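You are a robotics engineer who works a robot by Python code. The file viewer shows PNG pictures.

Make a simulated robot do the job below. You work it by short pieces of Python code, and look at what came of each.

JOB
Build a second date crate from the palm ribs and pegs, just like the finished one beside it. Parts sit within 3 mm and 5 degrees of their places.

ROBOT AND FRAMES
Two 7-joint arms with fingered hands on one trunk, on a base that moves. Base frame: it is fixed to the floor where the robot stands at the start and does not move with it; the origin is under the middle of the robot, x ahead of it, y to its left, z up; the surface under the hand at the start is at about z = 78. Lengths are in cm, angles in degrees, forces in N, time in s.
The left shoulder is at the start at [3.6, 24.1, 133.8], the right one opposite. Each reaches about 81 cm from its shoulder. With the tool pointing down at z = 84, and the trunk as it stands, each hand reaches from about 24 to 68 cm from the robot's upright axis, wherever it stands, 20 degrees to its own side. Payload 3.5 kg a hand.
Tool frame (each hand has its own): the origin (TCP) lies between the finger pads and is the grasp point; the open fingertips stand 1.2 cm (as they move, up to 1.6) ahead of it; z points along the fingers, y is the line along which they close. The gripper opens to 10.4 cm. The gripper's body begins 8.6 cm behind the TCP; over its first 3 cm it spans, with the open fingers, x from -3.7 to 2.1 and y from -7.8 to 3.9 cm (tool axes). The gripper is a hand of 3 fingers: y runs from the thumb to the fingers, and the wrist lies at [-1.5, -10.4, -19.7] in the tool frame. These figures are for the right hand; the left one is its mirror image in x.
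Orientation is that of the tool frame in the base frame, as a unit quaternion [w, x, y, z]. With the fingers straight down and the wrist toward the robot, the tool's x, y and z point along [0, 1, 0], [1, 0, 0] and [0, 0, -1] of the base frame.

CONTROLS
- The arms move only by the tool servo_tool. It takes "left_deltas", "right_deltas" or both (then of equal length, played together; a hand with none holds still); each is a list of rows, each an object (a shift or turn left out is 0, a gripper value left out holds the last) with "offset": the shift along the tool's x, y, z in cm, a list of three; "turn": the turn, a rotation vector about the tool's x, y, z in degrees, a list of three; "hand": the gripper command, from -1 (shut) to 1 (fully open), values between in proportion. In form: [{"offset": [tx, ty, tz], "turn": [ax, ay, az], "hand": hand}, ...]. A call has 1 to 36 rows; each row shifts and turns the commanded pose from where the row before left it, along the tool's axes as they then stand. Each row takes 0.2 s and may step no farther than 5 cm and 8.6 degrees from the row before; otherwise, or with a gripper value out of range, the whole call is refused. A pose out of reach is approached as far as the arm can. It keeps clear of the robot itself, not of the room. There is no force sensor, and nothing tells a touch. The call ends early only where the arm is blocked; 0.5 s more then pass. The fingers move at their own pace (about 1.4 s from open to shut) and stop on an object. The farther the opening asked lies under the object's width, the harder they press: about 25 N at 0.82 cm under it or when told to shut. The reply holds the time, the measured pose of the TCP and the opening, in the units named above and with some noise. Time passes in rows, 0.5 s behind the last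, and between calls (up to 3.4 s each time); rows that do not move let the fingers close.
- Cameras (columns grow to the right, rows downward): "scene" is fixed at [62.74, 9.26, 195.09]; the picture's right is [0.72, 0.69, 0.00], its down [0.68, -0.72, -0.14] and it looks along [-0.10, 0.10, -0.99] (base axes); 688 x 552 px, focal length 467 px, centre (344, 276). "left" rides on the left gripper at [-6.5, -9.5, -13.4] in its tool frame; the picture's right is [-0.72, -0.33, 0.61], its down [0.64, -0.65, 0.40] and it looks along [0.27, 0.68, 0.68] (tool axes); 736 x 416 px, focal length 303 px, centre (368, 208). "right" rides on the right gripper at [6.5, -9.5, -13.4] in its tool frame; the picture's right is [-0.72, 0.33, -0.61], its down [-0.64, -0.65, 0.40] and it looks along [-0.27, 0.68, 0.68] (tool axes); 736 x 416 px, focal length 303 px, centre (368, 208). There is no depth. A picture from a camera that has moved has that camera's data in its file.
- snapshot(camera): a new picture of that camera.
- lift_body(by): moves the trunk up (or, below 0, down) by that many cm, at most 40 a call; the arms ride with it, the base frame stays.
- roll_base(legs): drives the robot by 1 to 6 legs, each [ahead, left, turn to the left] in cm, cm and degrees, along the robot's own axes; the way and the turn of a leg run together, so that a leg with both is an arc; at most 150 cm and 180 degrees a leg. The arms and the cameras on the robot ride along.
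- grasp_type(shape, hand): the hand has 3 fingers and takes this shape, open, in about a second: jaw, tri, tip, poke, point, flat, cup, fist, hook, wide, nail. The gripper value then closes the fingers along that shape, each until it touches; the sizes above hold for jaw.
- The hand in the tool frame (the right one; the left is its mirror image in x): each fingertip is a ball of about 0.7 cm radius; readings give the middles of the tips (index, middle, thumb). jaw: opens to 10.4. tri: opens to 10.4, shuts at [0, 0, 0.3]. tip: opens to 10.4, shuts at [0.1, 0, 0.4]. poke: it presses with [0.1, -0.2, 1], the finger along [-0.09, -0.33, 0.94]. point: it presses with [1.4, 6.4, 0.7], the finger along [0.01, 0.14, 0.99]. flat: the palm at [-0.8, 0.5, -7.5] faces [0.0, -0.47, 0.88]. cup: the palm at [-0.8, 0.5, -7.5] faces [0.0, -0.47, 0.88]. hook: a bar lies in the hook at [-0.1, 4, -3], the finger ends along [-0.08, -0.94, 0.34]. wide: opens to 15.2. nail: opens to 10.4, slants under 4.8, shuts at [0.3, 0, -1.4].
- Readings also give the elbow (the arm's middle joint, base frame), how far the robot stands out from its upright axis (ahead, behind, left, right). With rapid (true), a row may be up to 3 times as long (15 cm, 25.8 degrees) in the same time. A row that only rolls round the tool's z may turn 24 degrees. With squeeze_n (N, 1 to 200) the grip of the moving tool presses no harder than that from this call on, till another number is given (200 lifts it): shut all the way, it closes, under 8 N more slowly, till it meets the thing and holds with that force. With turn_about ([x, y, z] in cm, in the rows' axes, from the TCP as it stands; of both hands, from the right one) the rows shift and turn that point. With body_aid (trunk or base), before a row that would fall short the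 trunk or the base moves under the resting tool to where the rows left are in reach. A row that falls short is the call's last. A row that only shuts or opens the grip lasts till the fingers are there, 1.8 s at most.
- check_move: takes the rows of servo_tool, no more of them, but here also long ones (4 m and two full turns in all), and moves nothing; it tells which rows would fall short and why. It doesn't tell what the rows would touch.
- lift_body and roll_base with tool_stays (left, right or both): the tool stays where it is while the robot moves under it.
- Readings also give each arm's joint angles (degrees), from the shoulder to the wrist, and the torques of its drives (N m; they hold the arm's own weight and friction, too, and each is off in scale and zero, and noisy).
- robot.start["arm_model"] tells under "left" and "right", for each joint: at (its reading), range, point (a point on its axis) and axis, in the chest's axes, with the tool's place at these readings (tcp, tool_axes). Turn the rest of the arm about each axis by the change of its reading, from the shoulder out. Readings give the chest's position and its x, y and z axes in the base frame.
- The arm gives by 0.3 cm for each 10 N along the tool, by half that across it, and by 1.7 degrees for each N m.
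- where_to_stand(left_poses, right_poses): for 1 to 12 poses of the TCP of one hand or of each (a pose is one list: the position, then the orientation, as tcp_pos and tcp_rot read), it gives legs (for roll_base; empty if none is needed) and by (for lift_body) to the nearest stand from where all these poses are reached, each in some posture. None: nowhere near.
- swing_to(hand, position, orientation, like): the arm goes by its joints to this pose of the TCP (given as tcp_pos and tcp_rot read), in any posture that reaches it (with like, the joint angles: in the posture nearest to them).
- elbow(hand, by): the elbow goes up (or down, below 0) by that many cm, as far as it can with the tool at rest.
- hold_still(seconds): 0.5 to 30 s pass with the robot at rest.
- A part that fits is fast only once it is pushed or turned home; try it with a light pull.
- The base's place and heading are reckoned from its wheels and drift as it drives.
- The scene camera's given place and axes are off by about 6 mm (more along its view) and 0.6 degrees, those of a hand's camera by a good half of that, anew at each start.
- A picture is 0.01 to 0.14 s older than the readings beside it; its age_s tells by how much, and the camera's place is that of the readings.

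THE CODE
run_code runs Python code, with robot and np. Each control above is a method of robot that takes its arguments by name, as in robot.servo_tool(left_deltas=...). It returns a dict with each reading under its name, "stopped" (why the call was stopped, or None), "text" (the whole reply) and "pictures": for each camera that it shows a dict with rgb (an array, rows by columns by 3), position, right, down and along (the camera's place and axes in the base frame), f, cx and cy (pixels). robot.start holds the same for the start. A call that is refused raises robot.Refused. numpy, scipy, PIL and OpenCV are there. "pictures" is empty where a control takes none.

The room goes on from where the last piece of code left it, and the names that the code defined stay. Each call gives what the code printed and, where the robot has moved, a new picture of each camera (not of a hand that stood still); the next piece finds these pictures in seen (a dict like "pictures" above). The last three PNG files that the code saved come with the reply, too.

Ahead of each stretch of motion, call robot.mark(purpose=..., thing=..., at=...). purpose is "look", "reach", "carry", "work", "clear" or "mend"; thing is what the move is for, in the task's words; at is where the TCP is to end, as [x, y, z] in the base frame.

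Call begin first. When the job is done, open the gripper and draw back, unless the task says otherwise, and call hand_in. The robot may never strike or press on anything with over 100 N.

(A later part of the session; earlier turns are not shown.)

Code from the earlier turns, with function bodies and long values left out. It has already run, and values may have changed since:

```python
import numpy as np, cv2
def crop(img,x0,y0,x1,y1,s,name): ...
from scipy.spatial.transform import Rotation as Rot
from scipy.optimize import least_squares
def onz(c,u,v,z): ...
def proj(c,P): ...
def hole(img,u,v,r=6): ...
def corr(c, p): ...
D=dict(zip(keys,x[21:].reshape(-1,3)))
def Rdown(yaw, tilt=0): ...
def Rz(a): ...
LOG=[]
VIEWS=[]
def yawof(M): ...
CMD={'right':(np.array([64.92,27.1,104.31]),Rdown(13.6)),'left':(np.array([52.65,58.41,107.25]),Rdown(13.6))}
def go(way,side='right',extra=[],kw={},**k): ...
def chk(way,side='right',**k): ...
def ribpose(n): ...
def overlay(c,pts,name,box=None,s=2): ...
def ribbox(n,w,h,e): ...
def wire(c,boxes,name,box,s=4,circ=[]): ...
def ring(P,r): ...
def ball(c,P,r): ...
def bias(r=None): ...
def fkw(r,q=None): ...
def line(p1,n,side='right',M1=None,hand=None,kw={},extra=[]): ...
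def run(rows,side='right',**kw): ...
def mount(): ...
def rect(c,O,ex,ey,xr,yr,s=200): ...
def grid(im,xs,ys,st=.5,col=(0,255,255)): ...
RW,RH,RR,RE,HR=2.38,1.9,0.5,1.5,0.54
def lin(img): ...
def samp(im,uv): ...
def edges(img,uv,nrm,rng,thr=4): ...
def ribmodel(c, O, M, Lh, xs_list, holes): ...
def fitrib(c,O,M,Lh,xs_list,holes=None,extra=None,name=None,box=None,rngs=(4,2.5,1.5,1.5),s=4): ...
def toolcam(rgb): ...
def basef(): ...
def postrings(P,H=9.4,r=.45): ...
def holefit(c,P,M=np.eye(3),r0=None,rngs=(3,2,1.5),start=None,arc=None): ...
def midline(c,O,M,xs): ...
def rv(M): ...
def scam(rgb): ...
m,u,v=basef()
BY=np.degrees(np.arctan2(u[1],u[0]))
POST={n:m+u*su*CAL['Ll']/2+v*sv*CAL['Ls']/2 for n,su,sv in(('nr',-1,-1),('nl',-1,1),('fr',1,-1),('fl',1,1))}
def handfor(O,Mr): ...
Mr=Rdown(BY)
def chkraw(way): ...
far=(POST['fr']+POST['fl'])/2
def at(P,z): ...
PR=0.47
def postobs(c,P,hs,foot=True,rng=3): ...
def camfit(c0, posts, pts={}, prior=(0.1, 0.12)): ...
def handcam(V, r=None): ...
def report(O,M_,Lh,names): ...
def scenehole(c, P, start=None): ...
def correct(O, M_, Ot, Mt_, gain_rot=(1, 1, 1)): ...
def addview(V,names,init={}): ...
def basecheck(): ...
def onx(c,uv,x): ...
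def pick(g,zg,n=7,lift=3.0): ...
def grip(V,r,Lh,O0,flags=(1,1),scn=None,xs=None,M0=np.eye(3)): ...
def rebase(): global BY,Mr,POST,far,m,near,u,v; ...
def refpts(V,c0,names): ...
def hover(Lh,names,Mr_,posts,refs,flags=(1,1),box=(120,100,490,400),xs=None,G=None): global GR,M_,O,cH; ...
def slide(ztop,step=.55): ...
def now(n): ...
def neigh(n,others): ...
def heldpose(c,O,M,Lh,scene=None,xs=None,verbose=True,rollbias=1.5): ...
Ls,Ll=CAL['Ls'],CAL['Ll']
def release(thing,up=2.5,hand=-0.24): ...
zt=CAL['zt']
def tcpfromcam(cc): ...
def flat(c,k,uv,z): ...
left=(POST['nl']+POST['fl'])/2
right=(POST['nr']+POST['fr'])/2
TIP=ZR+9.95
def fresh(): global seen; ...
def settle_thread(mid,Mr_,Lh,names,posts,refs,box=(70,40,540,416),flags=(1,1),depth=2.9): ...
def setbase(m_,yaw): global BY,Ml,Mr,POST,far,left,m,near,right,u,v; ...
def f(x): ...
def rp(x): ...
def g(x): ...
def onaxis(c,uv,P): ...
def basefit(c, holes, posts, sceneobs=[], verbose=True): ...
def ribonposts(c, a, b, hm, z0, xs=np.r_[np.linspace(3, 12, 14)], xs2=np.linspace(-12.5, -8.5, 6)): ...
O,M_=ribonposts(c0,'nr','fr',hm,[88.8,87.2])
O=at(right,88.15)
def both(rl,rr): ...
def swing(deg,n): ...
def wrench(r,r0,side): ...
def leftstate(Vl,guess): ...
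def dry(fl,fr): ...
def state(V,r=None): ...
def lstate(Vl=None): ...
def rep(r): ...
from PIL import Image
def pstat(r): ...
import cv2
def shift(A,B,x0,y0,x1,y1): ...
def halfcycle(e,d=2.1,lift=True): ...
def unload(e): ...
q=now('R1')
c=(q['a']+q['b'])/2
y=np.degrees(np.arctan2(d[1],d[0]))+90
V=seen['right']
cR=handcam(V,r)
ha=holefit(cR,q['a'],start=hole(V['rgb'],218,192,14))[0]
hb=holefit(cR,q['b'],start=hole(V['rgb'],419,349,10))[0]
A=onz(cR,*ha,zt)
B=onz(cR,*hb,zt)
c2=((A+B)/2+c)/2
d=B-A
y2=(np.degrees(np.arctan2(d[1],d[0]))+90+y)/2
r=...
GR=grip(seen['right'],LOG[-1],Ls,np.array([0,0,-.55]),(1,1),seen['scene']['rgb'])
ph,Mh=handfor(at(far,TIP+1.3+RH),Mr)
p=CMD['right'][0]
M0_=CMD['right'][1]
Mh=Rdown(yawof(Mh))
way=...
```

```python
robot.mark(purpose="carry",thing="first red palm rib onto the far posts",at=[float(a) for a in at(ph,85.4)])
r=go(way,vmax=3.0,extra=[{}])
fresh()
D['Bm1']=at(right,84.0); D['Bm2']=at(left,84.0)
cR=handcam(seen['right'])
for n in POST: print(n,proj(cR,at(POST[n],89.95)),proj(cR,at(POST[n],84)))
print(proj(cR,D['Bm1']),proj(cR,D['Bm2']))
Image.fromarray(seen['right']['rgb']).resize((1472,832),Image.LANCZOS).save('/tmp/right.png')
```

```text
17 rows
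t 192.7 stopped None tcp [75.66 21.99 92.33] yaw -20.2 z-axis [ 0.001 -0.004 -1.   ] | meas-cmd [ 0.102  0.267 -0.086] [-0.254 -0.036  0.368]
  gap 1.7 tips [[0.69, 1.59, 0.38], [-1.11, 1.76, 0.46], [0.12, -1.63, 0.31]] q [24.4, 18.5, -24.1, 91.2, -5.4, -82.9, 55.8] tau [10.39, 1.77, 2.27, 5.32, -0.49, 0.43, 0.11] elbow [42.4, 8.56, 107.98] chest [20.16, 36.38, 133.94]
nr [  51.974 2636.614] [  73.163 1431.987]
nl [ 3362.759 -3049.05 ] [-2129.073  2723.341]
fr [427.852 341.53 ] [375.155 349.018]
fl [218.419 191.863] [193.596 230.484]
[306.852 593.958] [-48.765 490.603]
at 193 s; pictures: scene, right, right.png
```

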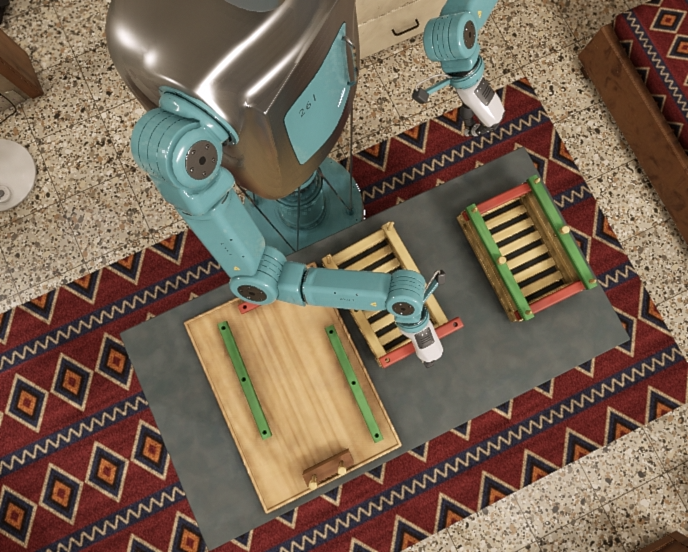

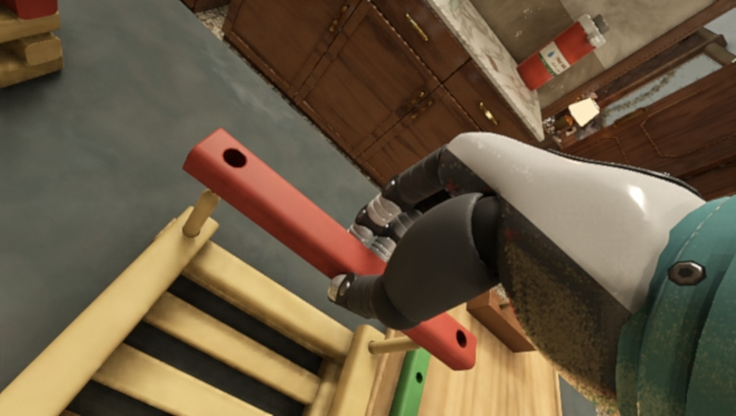

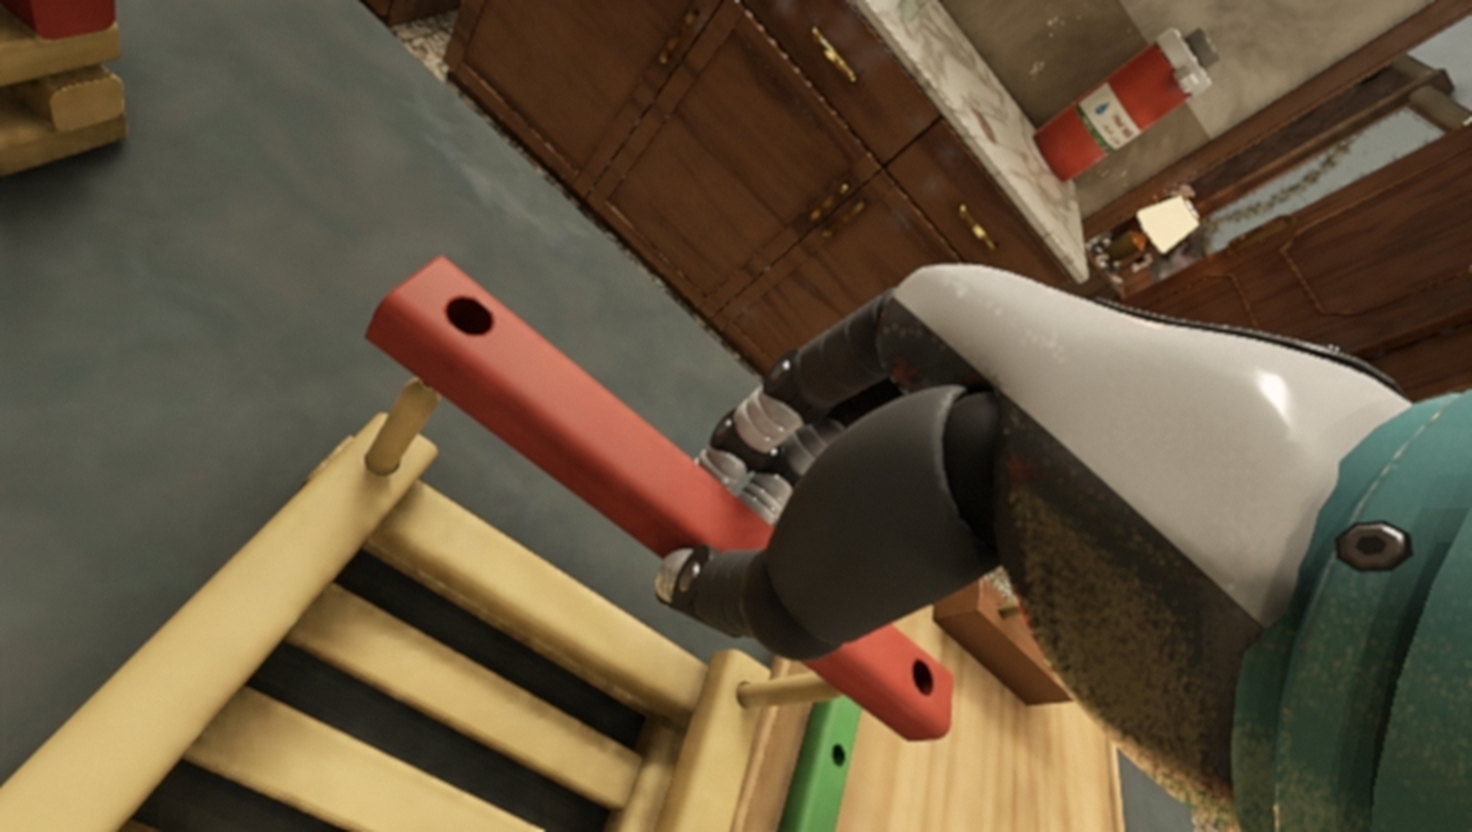

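```python
def postobs(c,P,hs,foot=True,rng=3):
    d=P-c['position'];d[2]=0;d/=np.linalg.norm(d);n=np.cross([0,0,1],d)
    A=P+np.outer(hs,[0,0,1]);u0=proj(c,A);t=proj(c,A+[0,0,.01])-u0;t/=np.linalg.norm(t,axis=1)[:,None];nr=np.c_[t[:,1],-t[:,0]]
    E1,o1=edges(c['rgb'],proj(c,A+PR*n),nr,rng);E2,o2=edges(c['rgb'],proj(c,A-PR*n),nr,rng)
    w=np.abs(((E1-E2)*nr).sum(1))/np.abs(((proj(c,A+PR*n)-proj(c,A-PR*n))*nr).sum(1))
    ok=o1&o2&(np.abs(w-1)<.2)
    out=dict(A=A[ok],mid=((E1+E2)/2)[ok],nr=nr[ok],r=np.median(w[ok])*PR if ok.any() else np.nan,E=np.vstack([E1[ok],E2[ok]]),P=P)
    if foot:
        fz=0. if foot is True else float(foot); rad=PR if foot is True else 0.52
        a=np.radians(np.linspace(-45,45,7));F=P+[0,0,fz]+rad*(-np.outer(np.cos(a),d)+np.outer(np.sin(a),n));uf=proj(c,F)
        tt=np.gradient(uf,axis=0);tt/=np.linalg.norm(tt,axis=1)[:,None];nf=np.c_[tt[:,1],-tt[:,0]]
        E,o=edges(c['rgb'],uf,nf,rng,thr=2);out.update(F=F[o],Ef=E[o],nf=nf[o]);out['E']=np.vstack([out['E'],E[o]])
    return out
def scenebase(rgbs,z=84.0):
    Ls_=[];Rs_=[]
    for im in rgbs:
        cs=scam(im); Ls_.append(onz(cs,*scenehole(cs,at(left,z)),z)); Rs_.append(onz(cs,*scenehole(cs,at(right,z)),z))
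    Lm=np.mean(Ls_,0);Rm=np.mean(Rs_,0);d=Lm-Rm
    print('L',np.round(Ls_,2).tolist(),'R',np.round(Rs_,2).tolist(),'dist',np.linalg.norm(d))
    return (Lm+Rm)/2,np.degrees(np.arctan2(d[1],d[0]))-90
ims=[r_['pictures']['scene']['rgb'] for r_ in LOG[-5:-1] if 'scene' in r_['pictures']]
print(len(ims)); mm_,yy_=scenebase(ims); print(mm_,yy_,m,BY)
for n in ['G1','G2']:
    q=now(n); D[n+'a'],D[n+'b']=q['a'],q['b']; D[n+'m']=(q['a']+q['b'])/2
    for e in 'ab': VIEWS[0].setdefault('obs0',{}); 
print(D['G2m'])
```

```text
0
numpy/_core/fromnumeric.py:3860: RuntimeWarning: Mean of empty slice.
  return _methods._mean(a, axis=axis, dtype=dtype,
numpy/_core/_methods.py:144: RuntimeWarning: invalid value encountered in scalar divide
  ret = ret.dtype.type(ret / rcount)
L [] R [] dist nan
Traceback (most recent call last):
  File "code134", line 23, in <module>
    print(len(ims)); mm_,yy_=scenebase(ims); print(mm_,yy_,m,BY)
                             ~~~~~~~~~^^^^^
  File "code134", line 21, in scenebase
    return (Lm+Rm)/2,np.degrees(np.arctan2(d[1],d[0]))-90
                                           ~^^^
IndexError: invalid index to scalar variable.
at 193 s; pictures: none, as the robot has not moved
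```

```python
for n in ['G1','G2']:
    q=now(n); D[n+'a_'],D[n+'b_']=q['a'],q['b']; D[n+'m_']=(q['a']+q['b'])/2
pts=hover(Ls,('fl','fr'),Mr,[('fl',np.linspace(4.8,8,8),4.0),('fr',np.linspace(4.8,7.5,8),4.0)],['G2m_'],box=(150,110,500,400))
```

```text
{'G2m_': array([-1.4, -0.6])}
  cam nz [ 0.165  0.073  0.088 -0.033  0.041  0.059] post r [np.float64(0.482), np.float64(0.411)] n [8, 8]
   lat [-0.1 -0.1 -0.1 -0.2 -0.1  0.3  0.  -0.1] foot [-0.7 -0.8 -0.8 -0.3 -0.2 -0.1  0.4]
   lat [ 0.2  0.2  0.6 -1.   0.4  0.4 -0.9 -1. ] foot [ 0.5  0.3 -0.2 -0.4 -0.6 -1.1 -1.6]
  res [-0.04 -0.05 -0.19  0.1   0.   -0.05 -0.33 -0.06 -0.  ] nmid 14 hand px [[234.5, 157.6], [461.0, 338.3]] scene px [[454.9, 324.0], [387.1, 359.9]]
  grip [-0.108  0.006 -0.687] [ 1.814 -0.128 -0.798]  rib vs level [ 1.701 -0.316  1.809]
  fl: bottom off u,v = 0.265 0.053  top 0.321 0.063  bottom z 91.07
  fr: bottom off u,v = -0.271 0.050  top -0.214 0.059  bottom z 91.17
at 193 s; pictures: a.png, b.png
```

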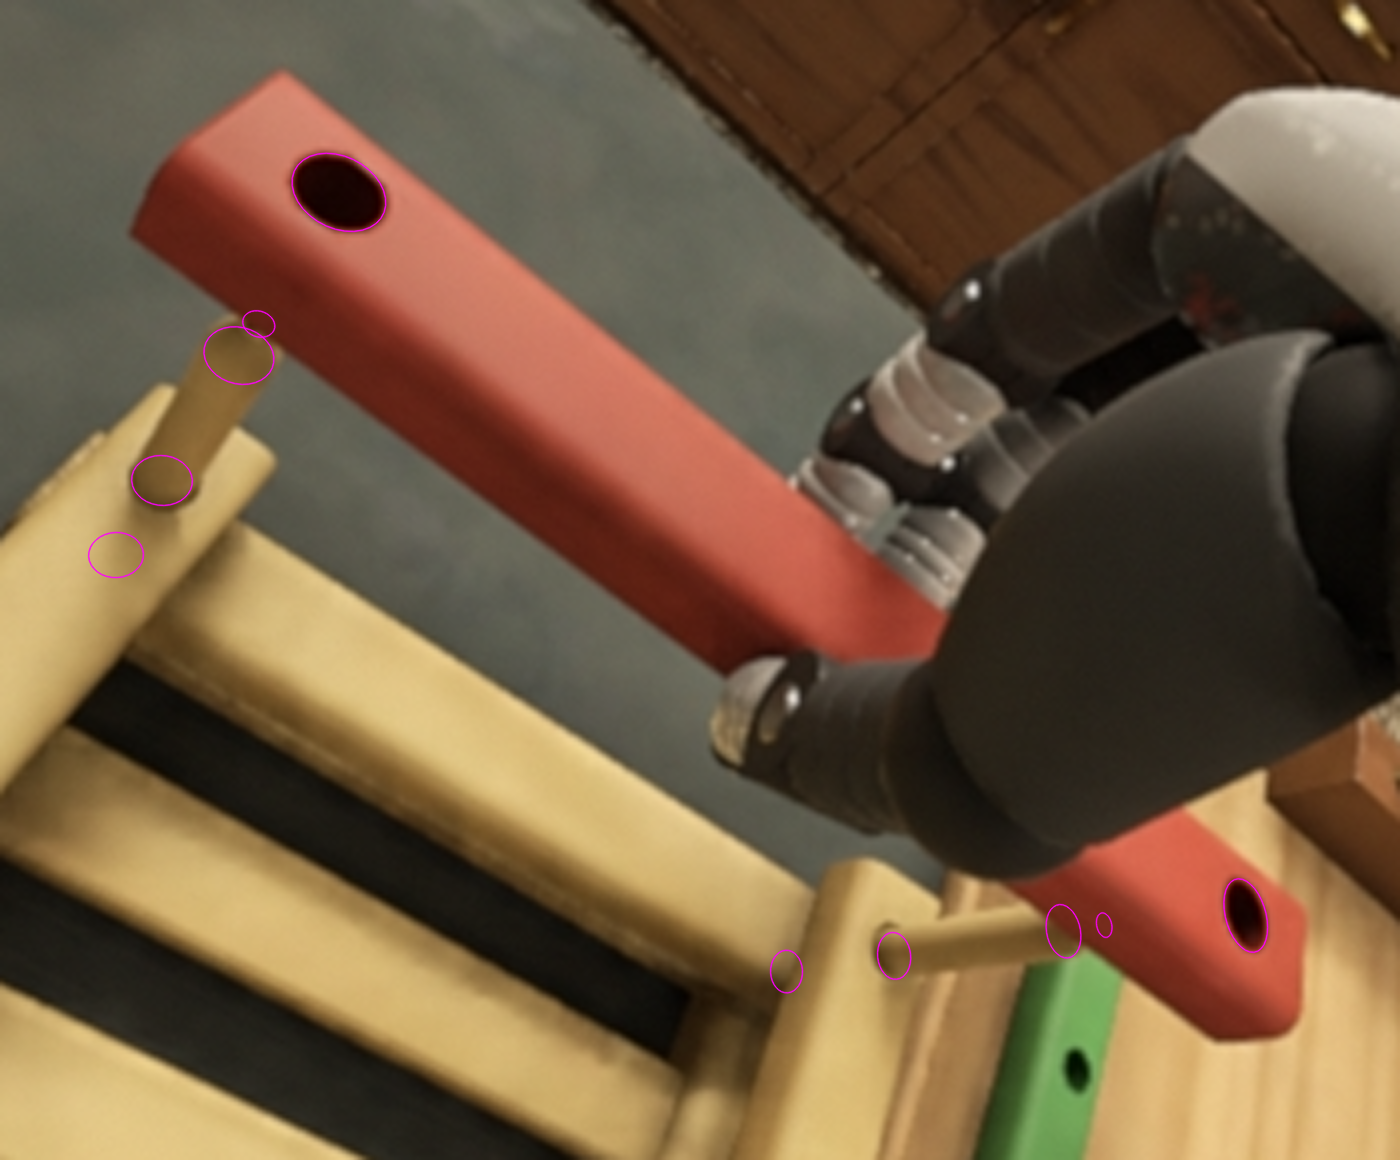

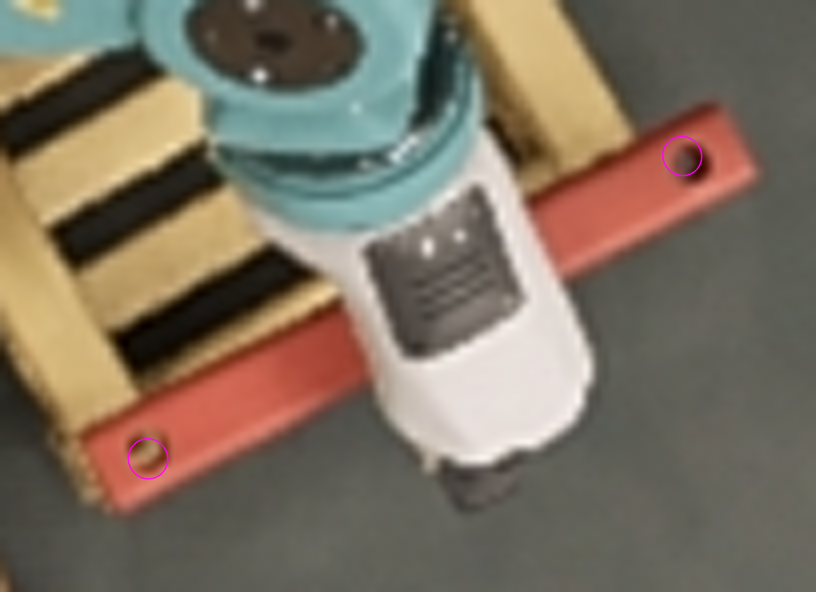

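```python
p1,M1=correct(O,M_,at(far,TIP+.5+RH),Mr,(.4,.9,1));print('corr',p1-CMD['right'][0])
run(line(p1,3,M1=M1));fresh()
pts=hover(Ls,('fl','fr'),Mr,[('fl',np.linspace(4.8,7.6,8),4.0),('fr',np.linspace(4.8,7.0,8),4.0)],['G2m_'],box=(150,110,500,400))
```

```text
corr [-0.056 -0.043 -0.679]
3 rows
t 193.7 stopped None tcp [75.61 21.73 91.72] yaw -18.71 z-axis [ 0.012  0.001 -1.   ] | meas-cmd [ 0.108  0.05  -0.017] [-0.054  0.076  0.055]
  gap 1.7 tips [[0.69, 1.59, 0.38], [-1.11, 1.76, 0.46], [0.12, -1.63, 0.31]] q [23.3, 19.2, -24.1, 91.1, -4.8, -80.5, 55.2] tau [10.05, 2.54, 2.84, 5.2, -0.45, 0.28, 0.1] elbow [41.95, 7.79, 107.69] chest [20.15, 36.36, 133.94]
{'G2m_': array([ 0.1, -2. ])}
  cam nz [ 0.02   0.124  0.05  -0.119  0.001  0.043] post r [np.float64(0.474), np.float64(0.395)] n [8, 7]
   lat [-0.1 -0.1  0.  -0.2 -0.2  0.   0.2 -0.1] foot [-0.5 -0.4 -0.2  0.   0.1  0.2  0.6]
   lat [ 0.6  0.5 -1.1 -1.2 -0.1  0.4  0.6] foot [ 0.7  0.4  0.1 -0.3 -0.8 -1.2 -1.3]
  res [-0.06 -0.03  0.09  0.06  0.01 -0.01 -0.56  0.15  0.  ] nmid 14 hand px [[234.5, 157.5], [461.0, 338.3]] scene px [[452.8, 323.3], [386.9, 360.4]]
  grip [ 0.046 -0.102 -0.593] [ 1.765 -0.178 -0.818]  rib vs level [1.149 0.094 0.29 ]
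  fl: bottom off u,v = -0.017 -0.042  top 0.021 -0.045  bottom z 90.43
  fr: bottom off u,v = -0.104 -0.054  top -0.066 -0.058  bottom z 90.40
at 194 s; pictures: scene, right, a.png, b.png
```

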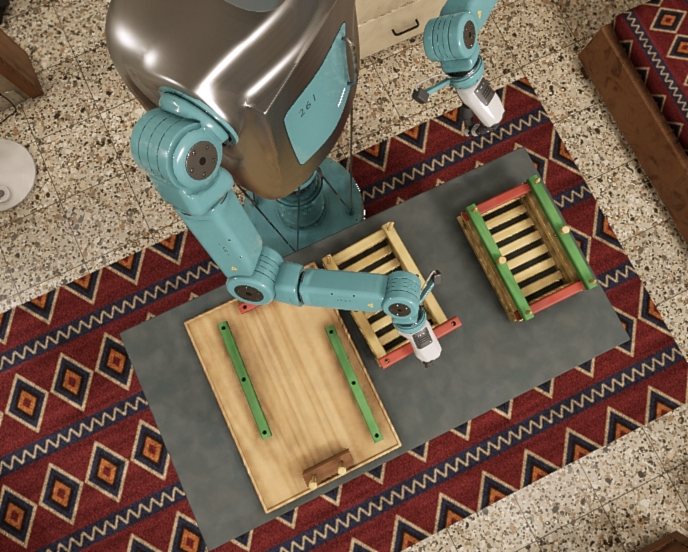

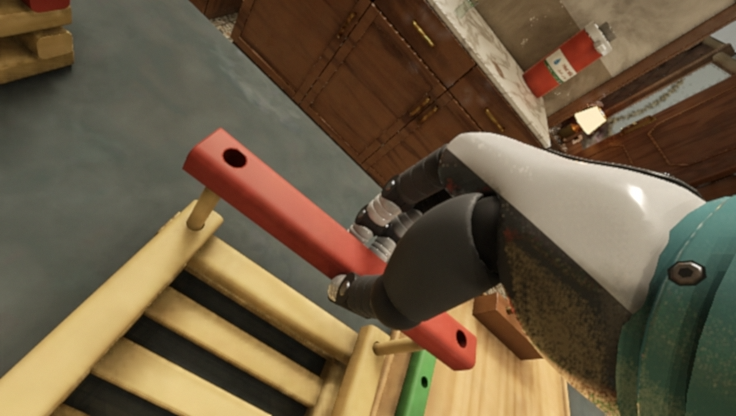

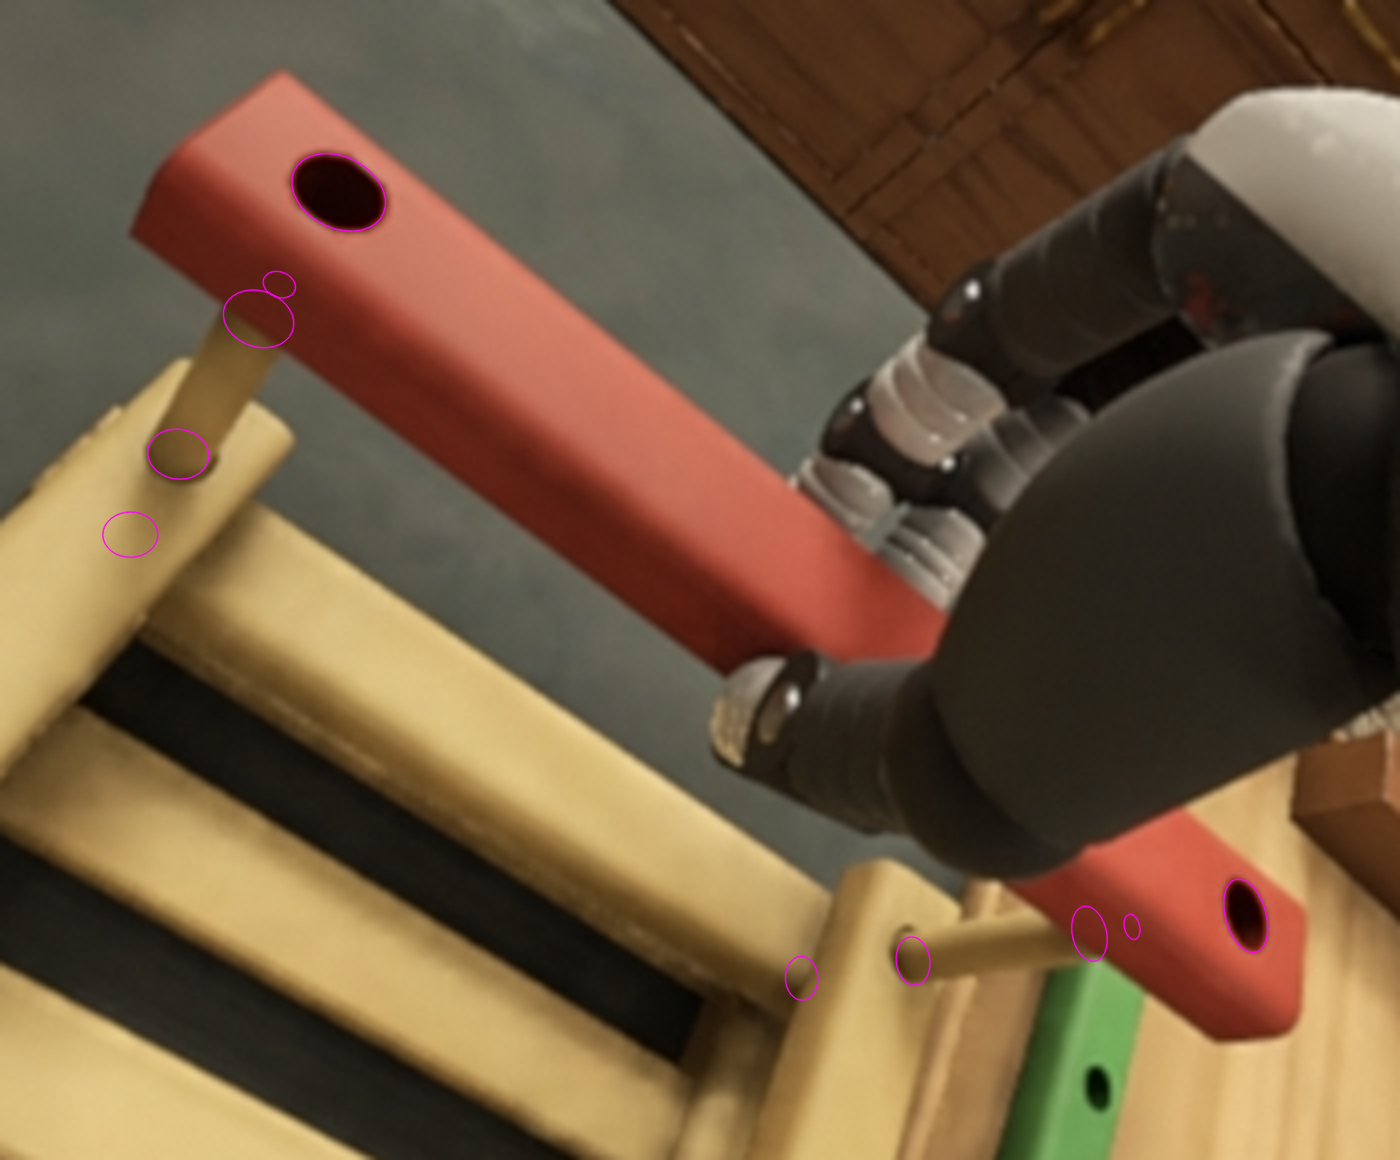

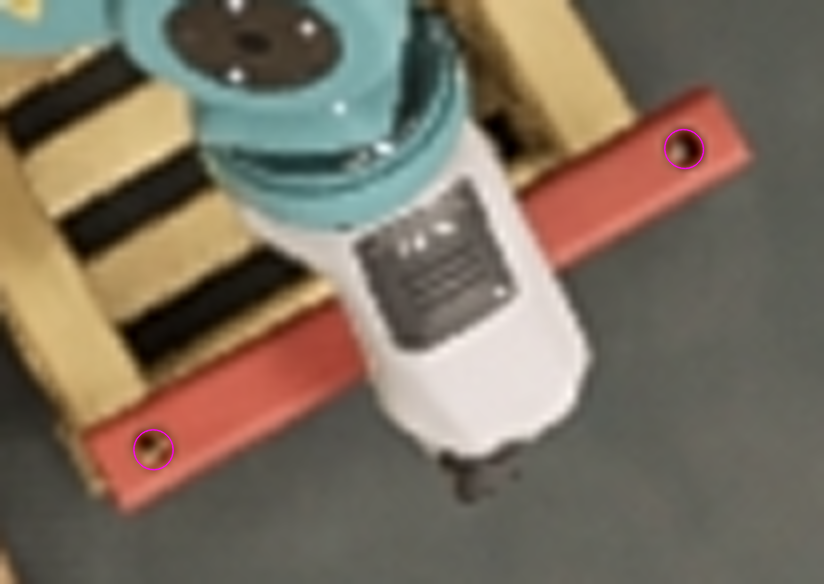

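```python
def inhand(Lh):
    V=seen['right'];c=toolcam(V['rgb']);out=[]
    for hx in (Lh/2,-Lh/2):
        P=GR[0]+GR[1][:,0]*hx; out.append(proj(c,P))
    return out
rbefore=LOG[-1]; Abefore=seen['right']['rgb'].copy()
p1,M1=correct(O,M_,at(far,TIP+.3+RH),Mr,(0,0,.7));d=p1-CMD['right'][0];p1=CMD['right'][0]+d*[.7,.7,1]
r=run(line(p1,1,M1=M1)+line(p1-[0,0,2.8],9))
fresh()
def ends(A,B):
    print(' +x end shift',shift(A,B,178,125,225,182),' -x end shift',shift(A,B,440,345,480,375))
print(wrench(r,rbefore,'right')[0])
crop(np.hstack([Abefore[110:400,150:500],seen['right']['rgb'][110:400,150:500]]),0,0,700,290,2,'/tmp/a.png')
```

```text
10 rows
t 196.1 stopped None tcp [75.55 21.7  88.58] yaw -18.39 z-axis [ 0.018 -0.004 -1.   ] | meas-cmd [ 0.022 -0.009 -0.184] [-0.365 -0.284  0.17 ]
  gap 1.68 tips [[0.93, 1.51, 0.39], [-1.18, 1.59, 0.28], [0.12, -1.63, 0.31]] q [22.4, 18.3, -24.9, 85.9, -6.7, -74.7, 56.5] tau [10.75, 1.64, 2.49, 4.95, -0.6, 0.48, 0.13] elbow [41.49, 8.33, 107.61] chest [20.15, 36.35, 133.94]
[-1.544 -0.379  0.824]
at 196 s; pictures: scene, right, a.png
```

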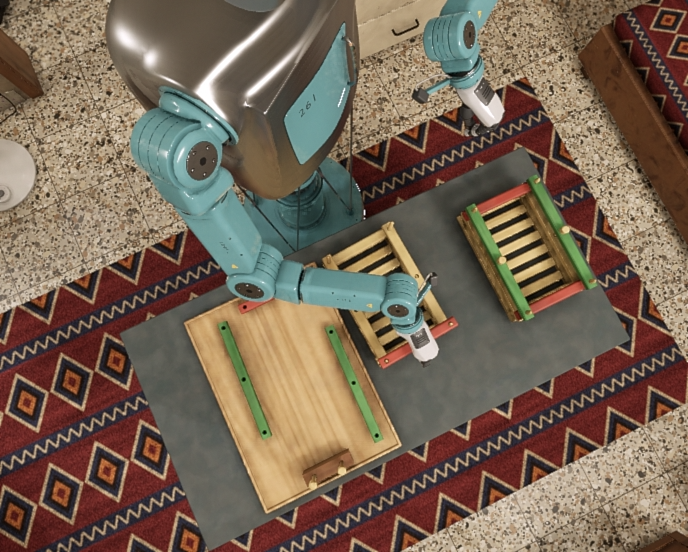

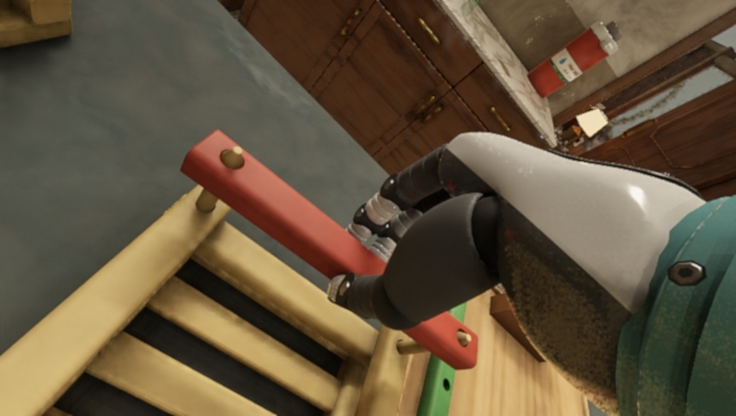

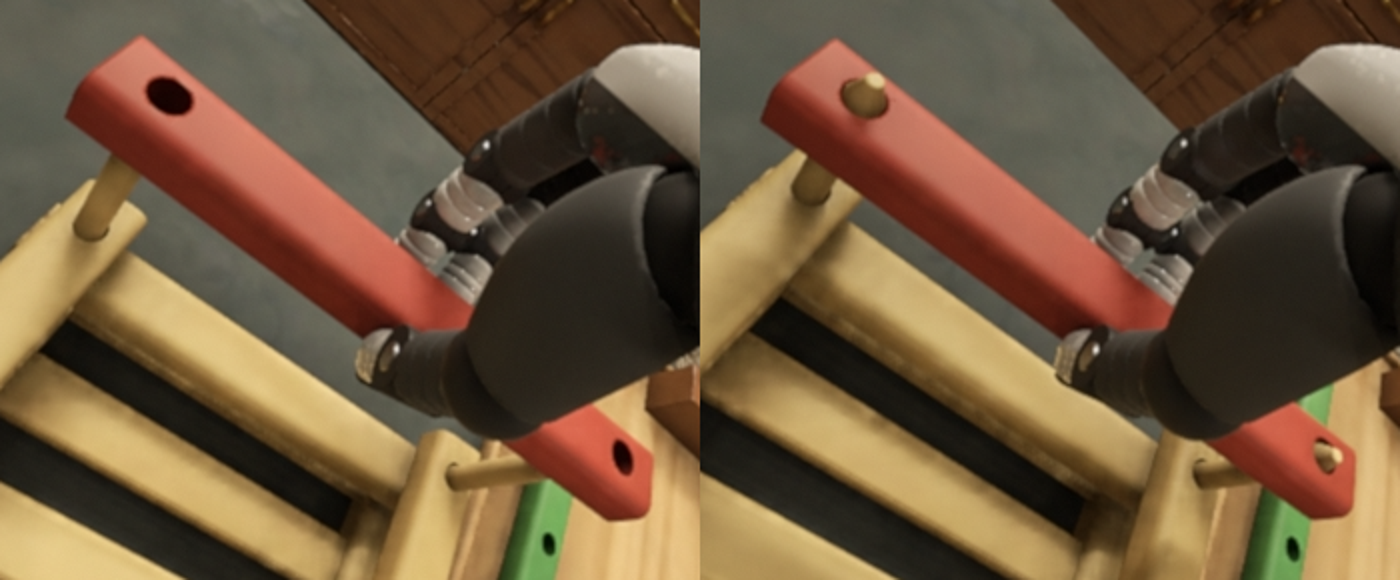

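```python
def heights(c,names,uvs):
    out=[]
    for n,uv in zip(names,uvs):
        s=least_squares(lambda z:proj(c,at(POST[n],z[0]))-uv,[88.]); out.append(s.x[0]); print('  ',n,'z',round(s.x[0],2),'res',np.round(s.fun,1))
    return out
def redends(A,B):
    def red(I):
        I=I.astype(np.float32); return np.clip((I[...,0]-I[...,1])/(I.sum(2)+20)*4,0,1).astype(np.float32)
    out=[]
    for (x0,y0,x1,y1) in [(172,120,222,185),(445,335,485,378)]:
        W=np.array([[1,0,x0],[0,1,y0]],np.float32)
        cc,W=cv2.findTransformECC(red(A)[y0:y1,x0:x1],red(B),W,cv2.MOTION_TRANSLATION,(3,200,1e-6),None,3)
        out.append(np.array([W[0,2]-x0,W[1,2]-y0]))
    return out
sh=redends(Abefore,seen['right']['rgb']); print(sh)
V=seen['right'];c0=handcam(V);pts=refpts(V,c0,['G2m_'])
cH,ob=camfit(c0,[('fl',np.linspace(4.6,5.8,4),4.0),('fr',np.linspace(4.6,5.6,4),4.0)],pts)
hz=heights(cH,('fl','fr'),[np.array([234.5,157.5])+sh[0],np.array([461.0,338.3])+sh[1]])
print('tilt',np.degrees((hz[0]-hz[1])/17))
crop(seen['right']['rgb'],180,120,500,380,4,'/tmp/a.png')
```

```text
[array([-2.47,  1.51], dtype=float32), array([ 2.17 , -0.213], dtype=float32)]
{'G2m_': array([-1.6, -0.2])}
  cam nz [ 0.144 -0.004  0.078 -0.052  0.054  0.02 ] post r [np.float64(0.475), np.float64(0.4)] n [3, 4]
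   lat [ 0.1 -0.2 -0.1] foot [-0.5 -0.6 -0.5 -0.1  0.4  0.4  0.9]
   lat [ 0.3  0.3 -1.   0.6] foot [ 0.6  0.3  0.2 -0.2 -0.7 -1.2 -1.8]
   fl z 89.19 res [-0.3 -0.2]
   fr z 89.57 res [0.1 0.9]
tilt -1.294101552309869
at 196 s; pictures: a.png
```

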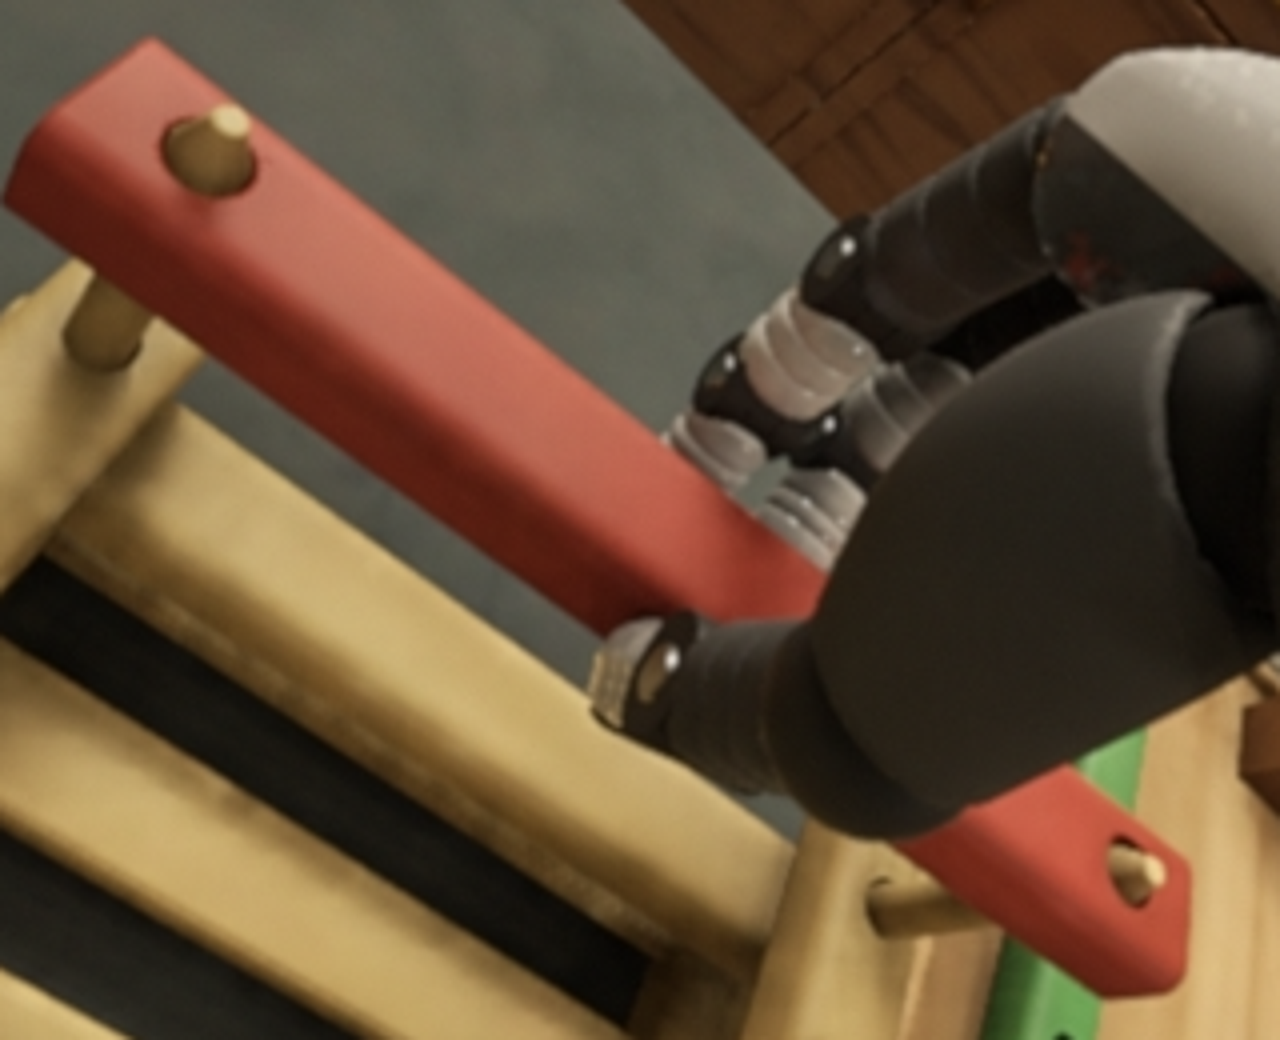

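```python
p0,M0_=CMD['right']
M1=M0_@Rot.from_rotvec([0,np.radians(1.2),0]).as_matrix()
A1=seen['right']['rgb'].copy()
r=run(line(p0-[0,0,0.35],2,M1=M1)+line(p0-[0,0,1.6],4))
fresh()
print(wrench(r,rbefore,'right')[0])
sh=redends(Abefore,seen['right']['rgb']); print(sh)
V=seen['right'];c0=handcam(V)
hz=heights(corr(c0,np.array([.11,.06,.07,-.07,.03,.04])),('fl','fr'),[np.array([234.5,157.5])+sh[0],np.array([461.0,338.3])+sh[1]])
print('tilt',np.degrees((hz[0]-hz[1])/17))
crop(seen['right']['rgb'],180,120,500,380,4,'/tmp/a.png')
```

```text
6 rows
t 197.7 stopped None tcp [75.56 21.76 87.07] yaw -18.41 z-axis [ 0.025  0.02  -0.999] | meas-cmd [ 0.032  0.051 -0.094] [-0.09  -0.298  0.161]
  gap 1.68 tips [[0.93, 1.51, 0.39], [-1.18, 1.59, 0.28], [0.12, -1.63, 0.31]] q [21.3, 18.1, -24.5, 83.7, -6.8, -70.7, 57.7] tau [9.63, 1.82, 2.3, 5.42, -0.43, 0.23, 0.07] elbow [41.11, 8.14, 106.96] chest [20.16, 36.36, 133.94]
[ 1.004 -0.314 -0.559]
[array([-1.906, -0.911], dtype=float32), array([-2.499, -0.502], dtype=float32)]
   fl z 87.94 res [-1.4 -0.7]
   fr z 87.49 res [0.1 0.5]
tilt 1.5004196466501145
at 198 s; pictures: scene, right, a.png
```

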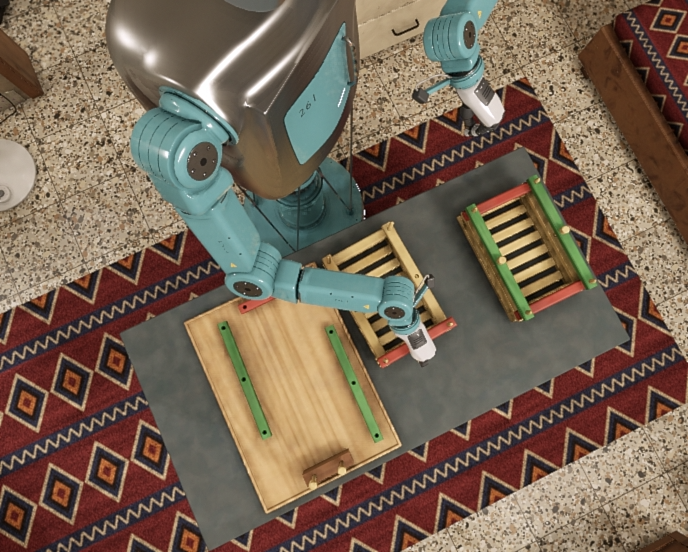

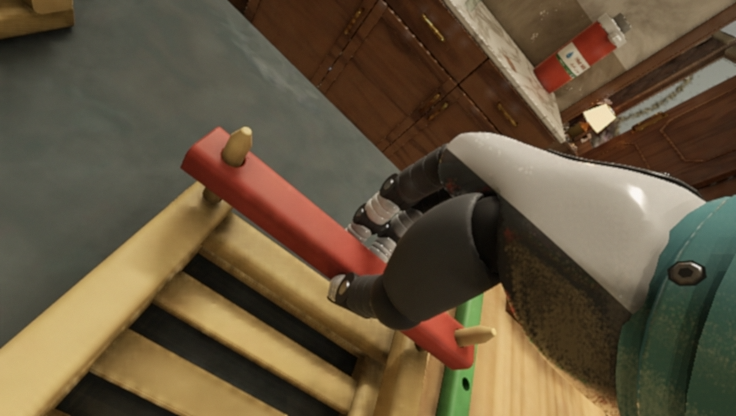

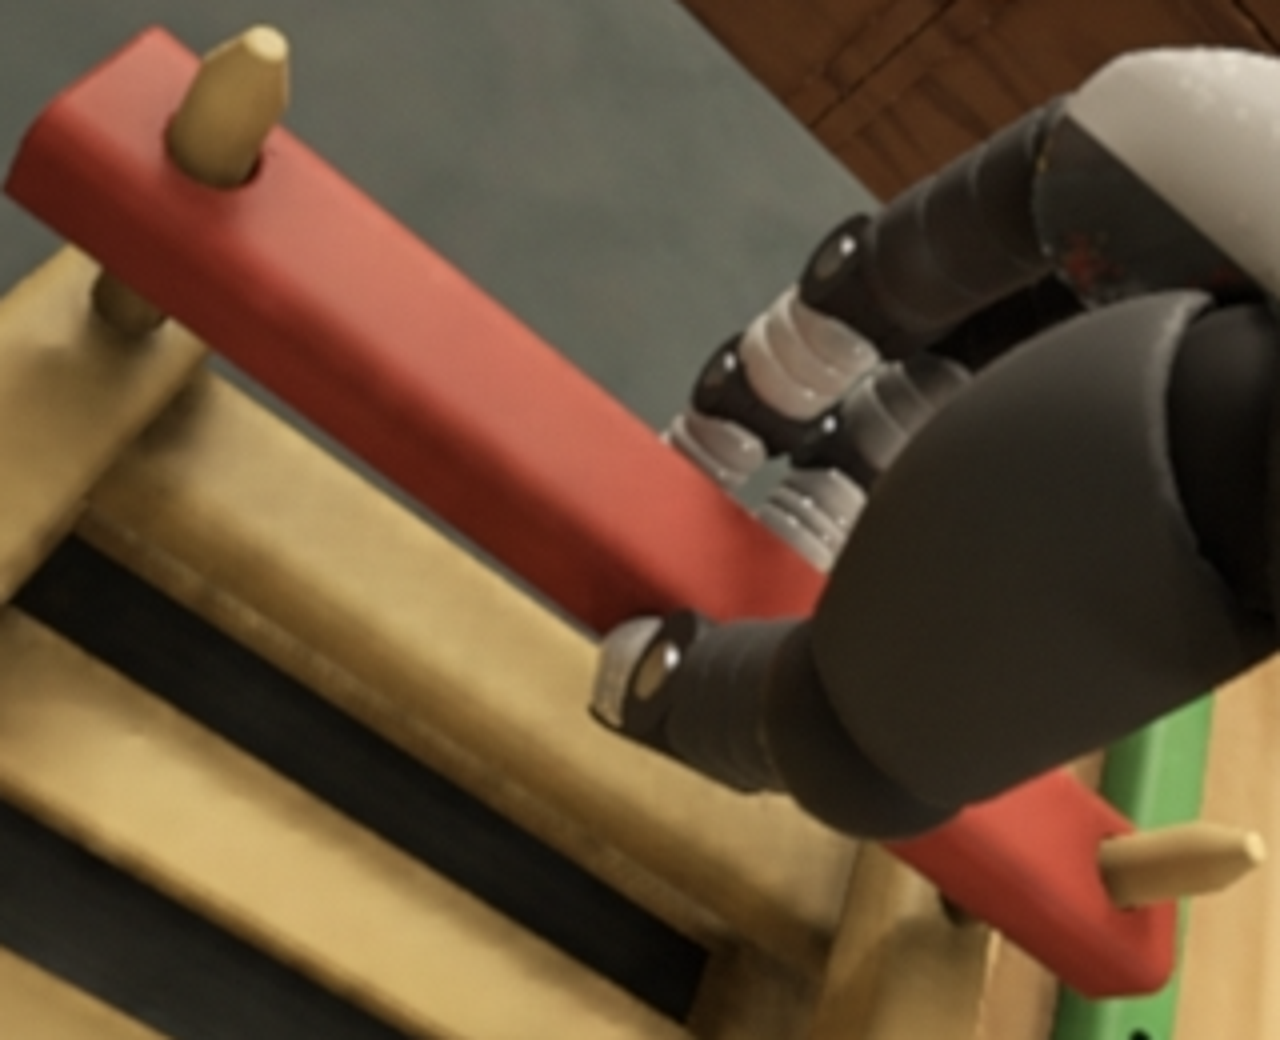

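```python
p0,M0_=CMD['right']
M1=M0_@Rot.from_rotvec([0,np.radians(-1.3),0]).as_matrix()
p1=p0+0.07*v
r=run(line(p1-[0,0,0.2],2,M1=M1)+line(p1-[0,0,0.9],3))
fresh()
print(wrench(r,rbefore,'right')[0])
sh=redends(Abefore,seen['right']['rgb']); print(sh)
V=seen['right'];c0=handcam(V)
hz=heights(corr(c0,np.array([.11,.06,.07,-.07,.03,.04])),('fl','fr'),[np.array([234.5,157.5])+sh[0],np.array([461.0,338.3])+sh[1]])
print('tilt',np.degrees((hz[0]-hz[1])/17))
crop(seen['right']['rgb'],180,100,520,380,4,'/tmp/a.png')
```

```text
5 rows
t 199.2 stopped None tcp [75.66 21.88 86.17] yaw -18.23 z-axis [ 0.016  0.002 -1.   ] | meas-cmd [ 0.111  0.104 -0.094] [ 0.075 -0.208  0.333]
  gap 1.73 tips [[0.57, 1.54, 0.46], [-1.18, 1.59, 0.28], [-0.06, -1.6, 0.21]] q [21.8, 17.3, -25.2, 81.6, -7.8, -70.0, 57.8] tau [10.37, 1.04, 2.15, 4.88, -0.35, 0.34, 0.14] elbow [41.12, 8.66, 107.08] chest [20.16, 36.35, 133.94]
[-0.246 -0.972  0.918]
[array([1.259, 2.64 ], dtype=float32), array([3.512, 2.28 ], dtype=float32)]
   fl z 86.85 res [-2.4 -1.4]
   fr z 87.12 res [-0.2 -1. ]
tilt -0.9035338678823397
at 199 s; pictures: scene, right, a.png
```

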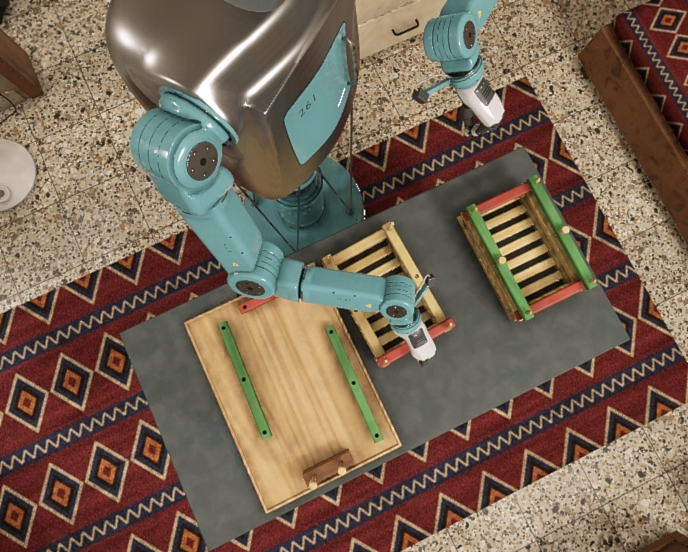

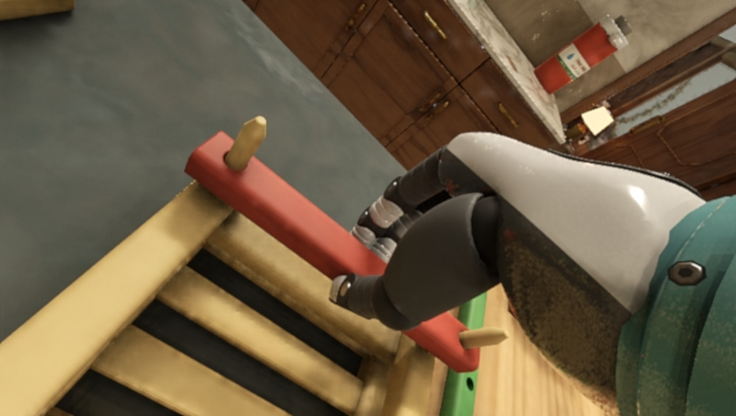

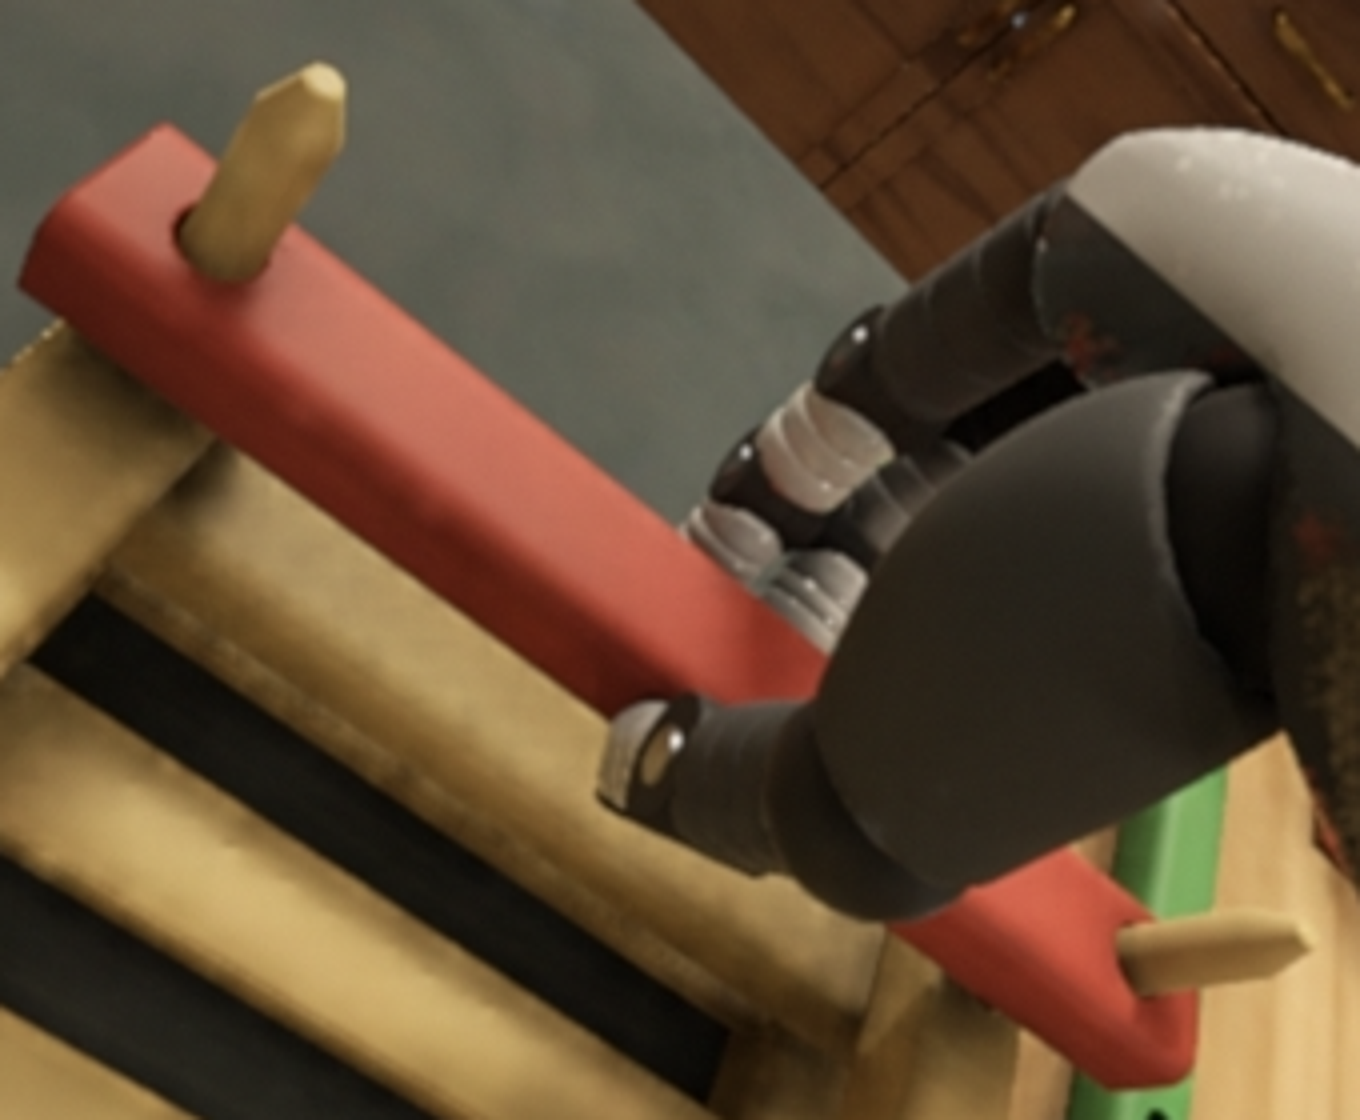

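```python
p0,M0_=CMD['right']
p1=p0-0.06*v
r=run(line(p1-[0,0,1.05],4))
fresh()
print(wrench(r,rbefore,'right')[0])
sh=redends(Abefore,seen['right']['rgb']); print(sh)
V=seen['right'];c0=handcam(V)
hz=heights(corr(c0,np.array([.11,.06,.07,-.07,.03,.04])),('fl','fr'),[np.array([234.5,157.5])+sh[0],np.array([461.0,338.3])+sh[1]])
print('tilt',np.degrees((hz[0]-hz[1])/17))
crop(seen['right']['rgb'],180,100,520,380,4,'/tmp/a.png')
```

```text
4 rows
t 200.2 stopped None tcp [75.6  21.76 85.31] yaw -18.24 z-axis [ 0.016  0.005 -1.   ] | meas-cmd [0.069 0.041 0.096] [ 0.235 -0.234  0.334]
  gap 1.73 tips [[0.57, 1.54, 0.46], [-1.18, 1.59, 0.28], [-0.06, -1.6, 0.21]] q [21.8, 16.9, -25.3, 79.4, -8.4, -68.1, 58.4] tau [9.02, 1.06, 2.02, 4.26, -0.36, 0.4, 0.1] elbow [41.35, 8.73, 107.04] chest [20.14, 36.35, 133.94]
[-1.708 -0.888  3.816]
[array([1.821, 1.293], dtype=float32), array([0.531, 2.708], dtype=float32)]
   fl z 86.09 res [-2.6 -1.6]
   fr z 86.01 res [-0.2 -1.4]
tilt 0.26573144817355887
at 200 s; pictures: scene, right, a.png
```

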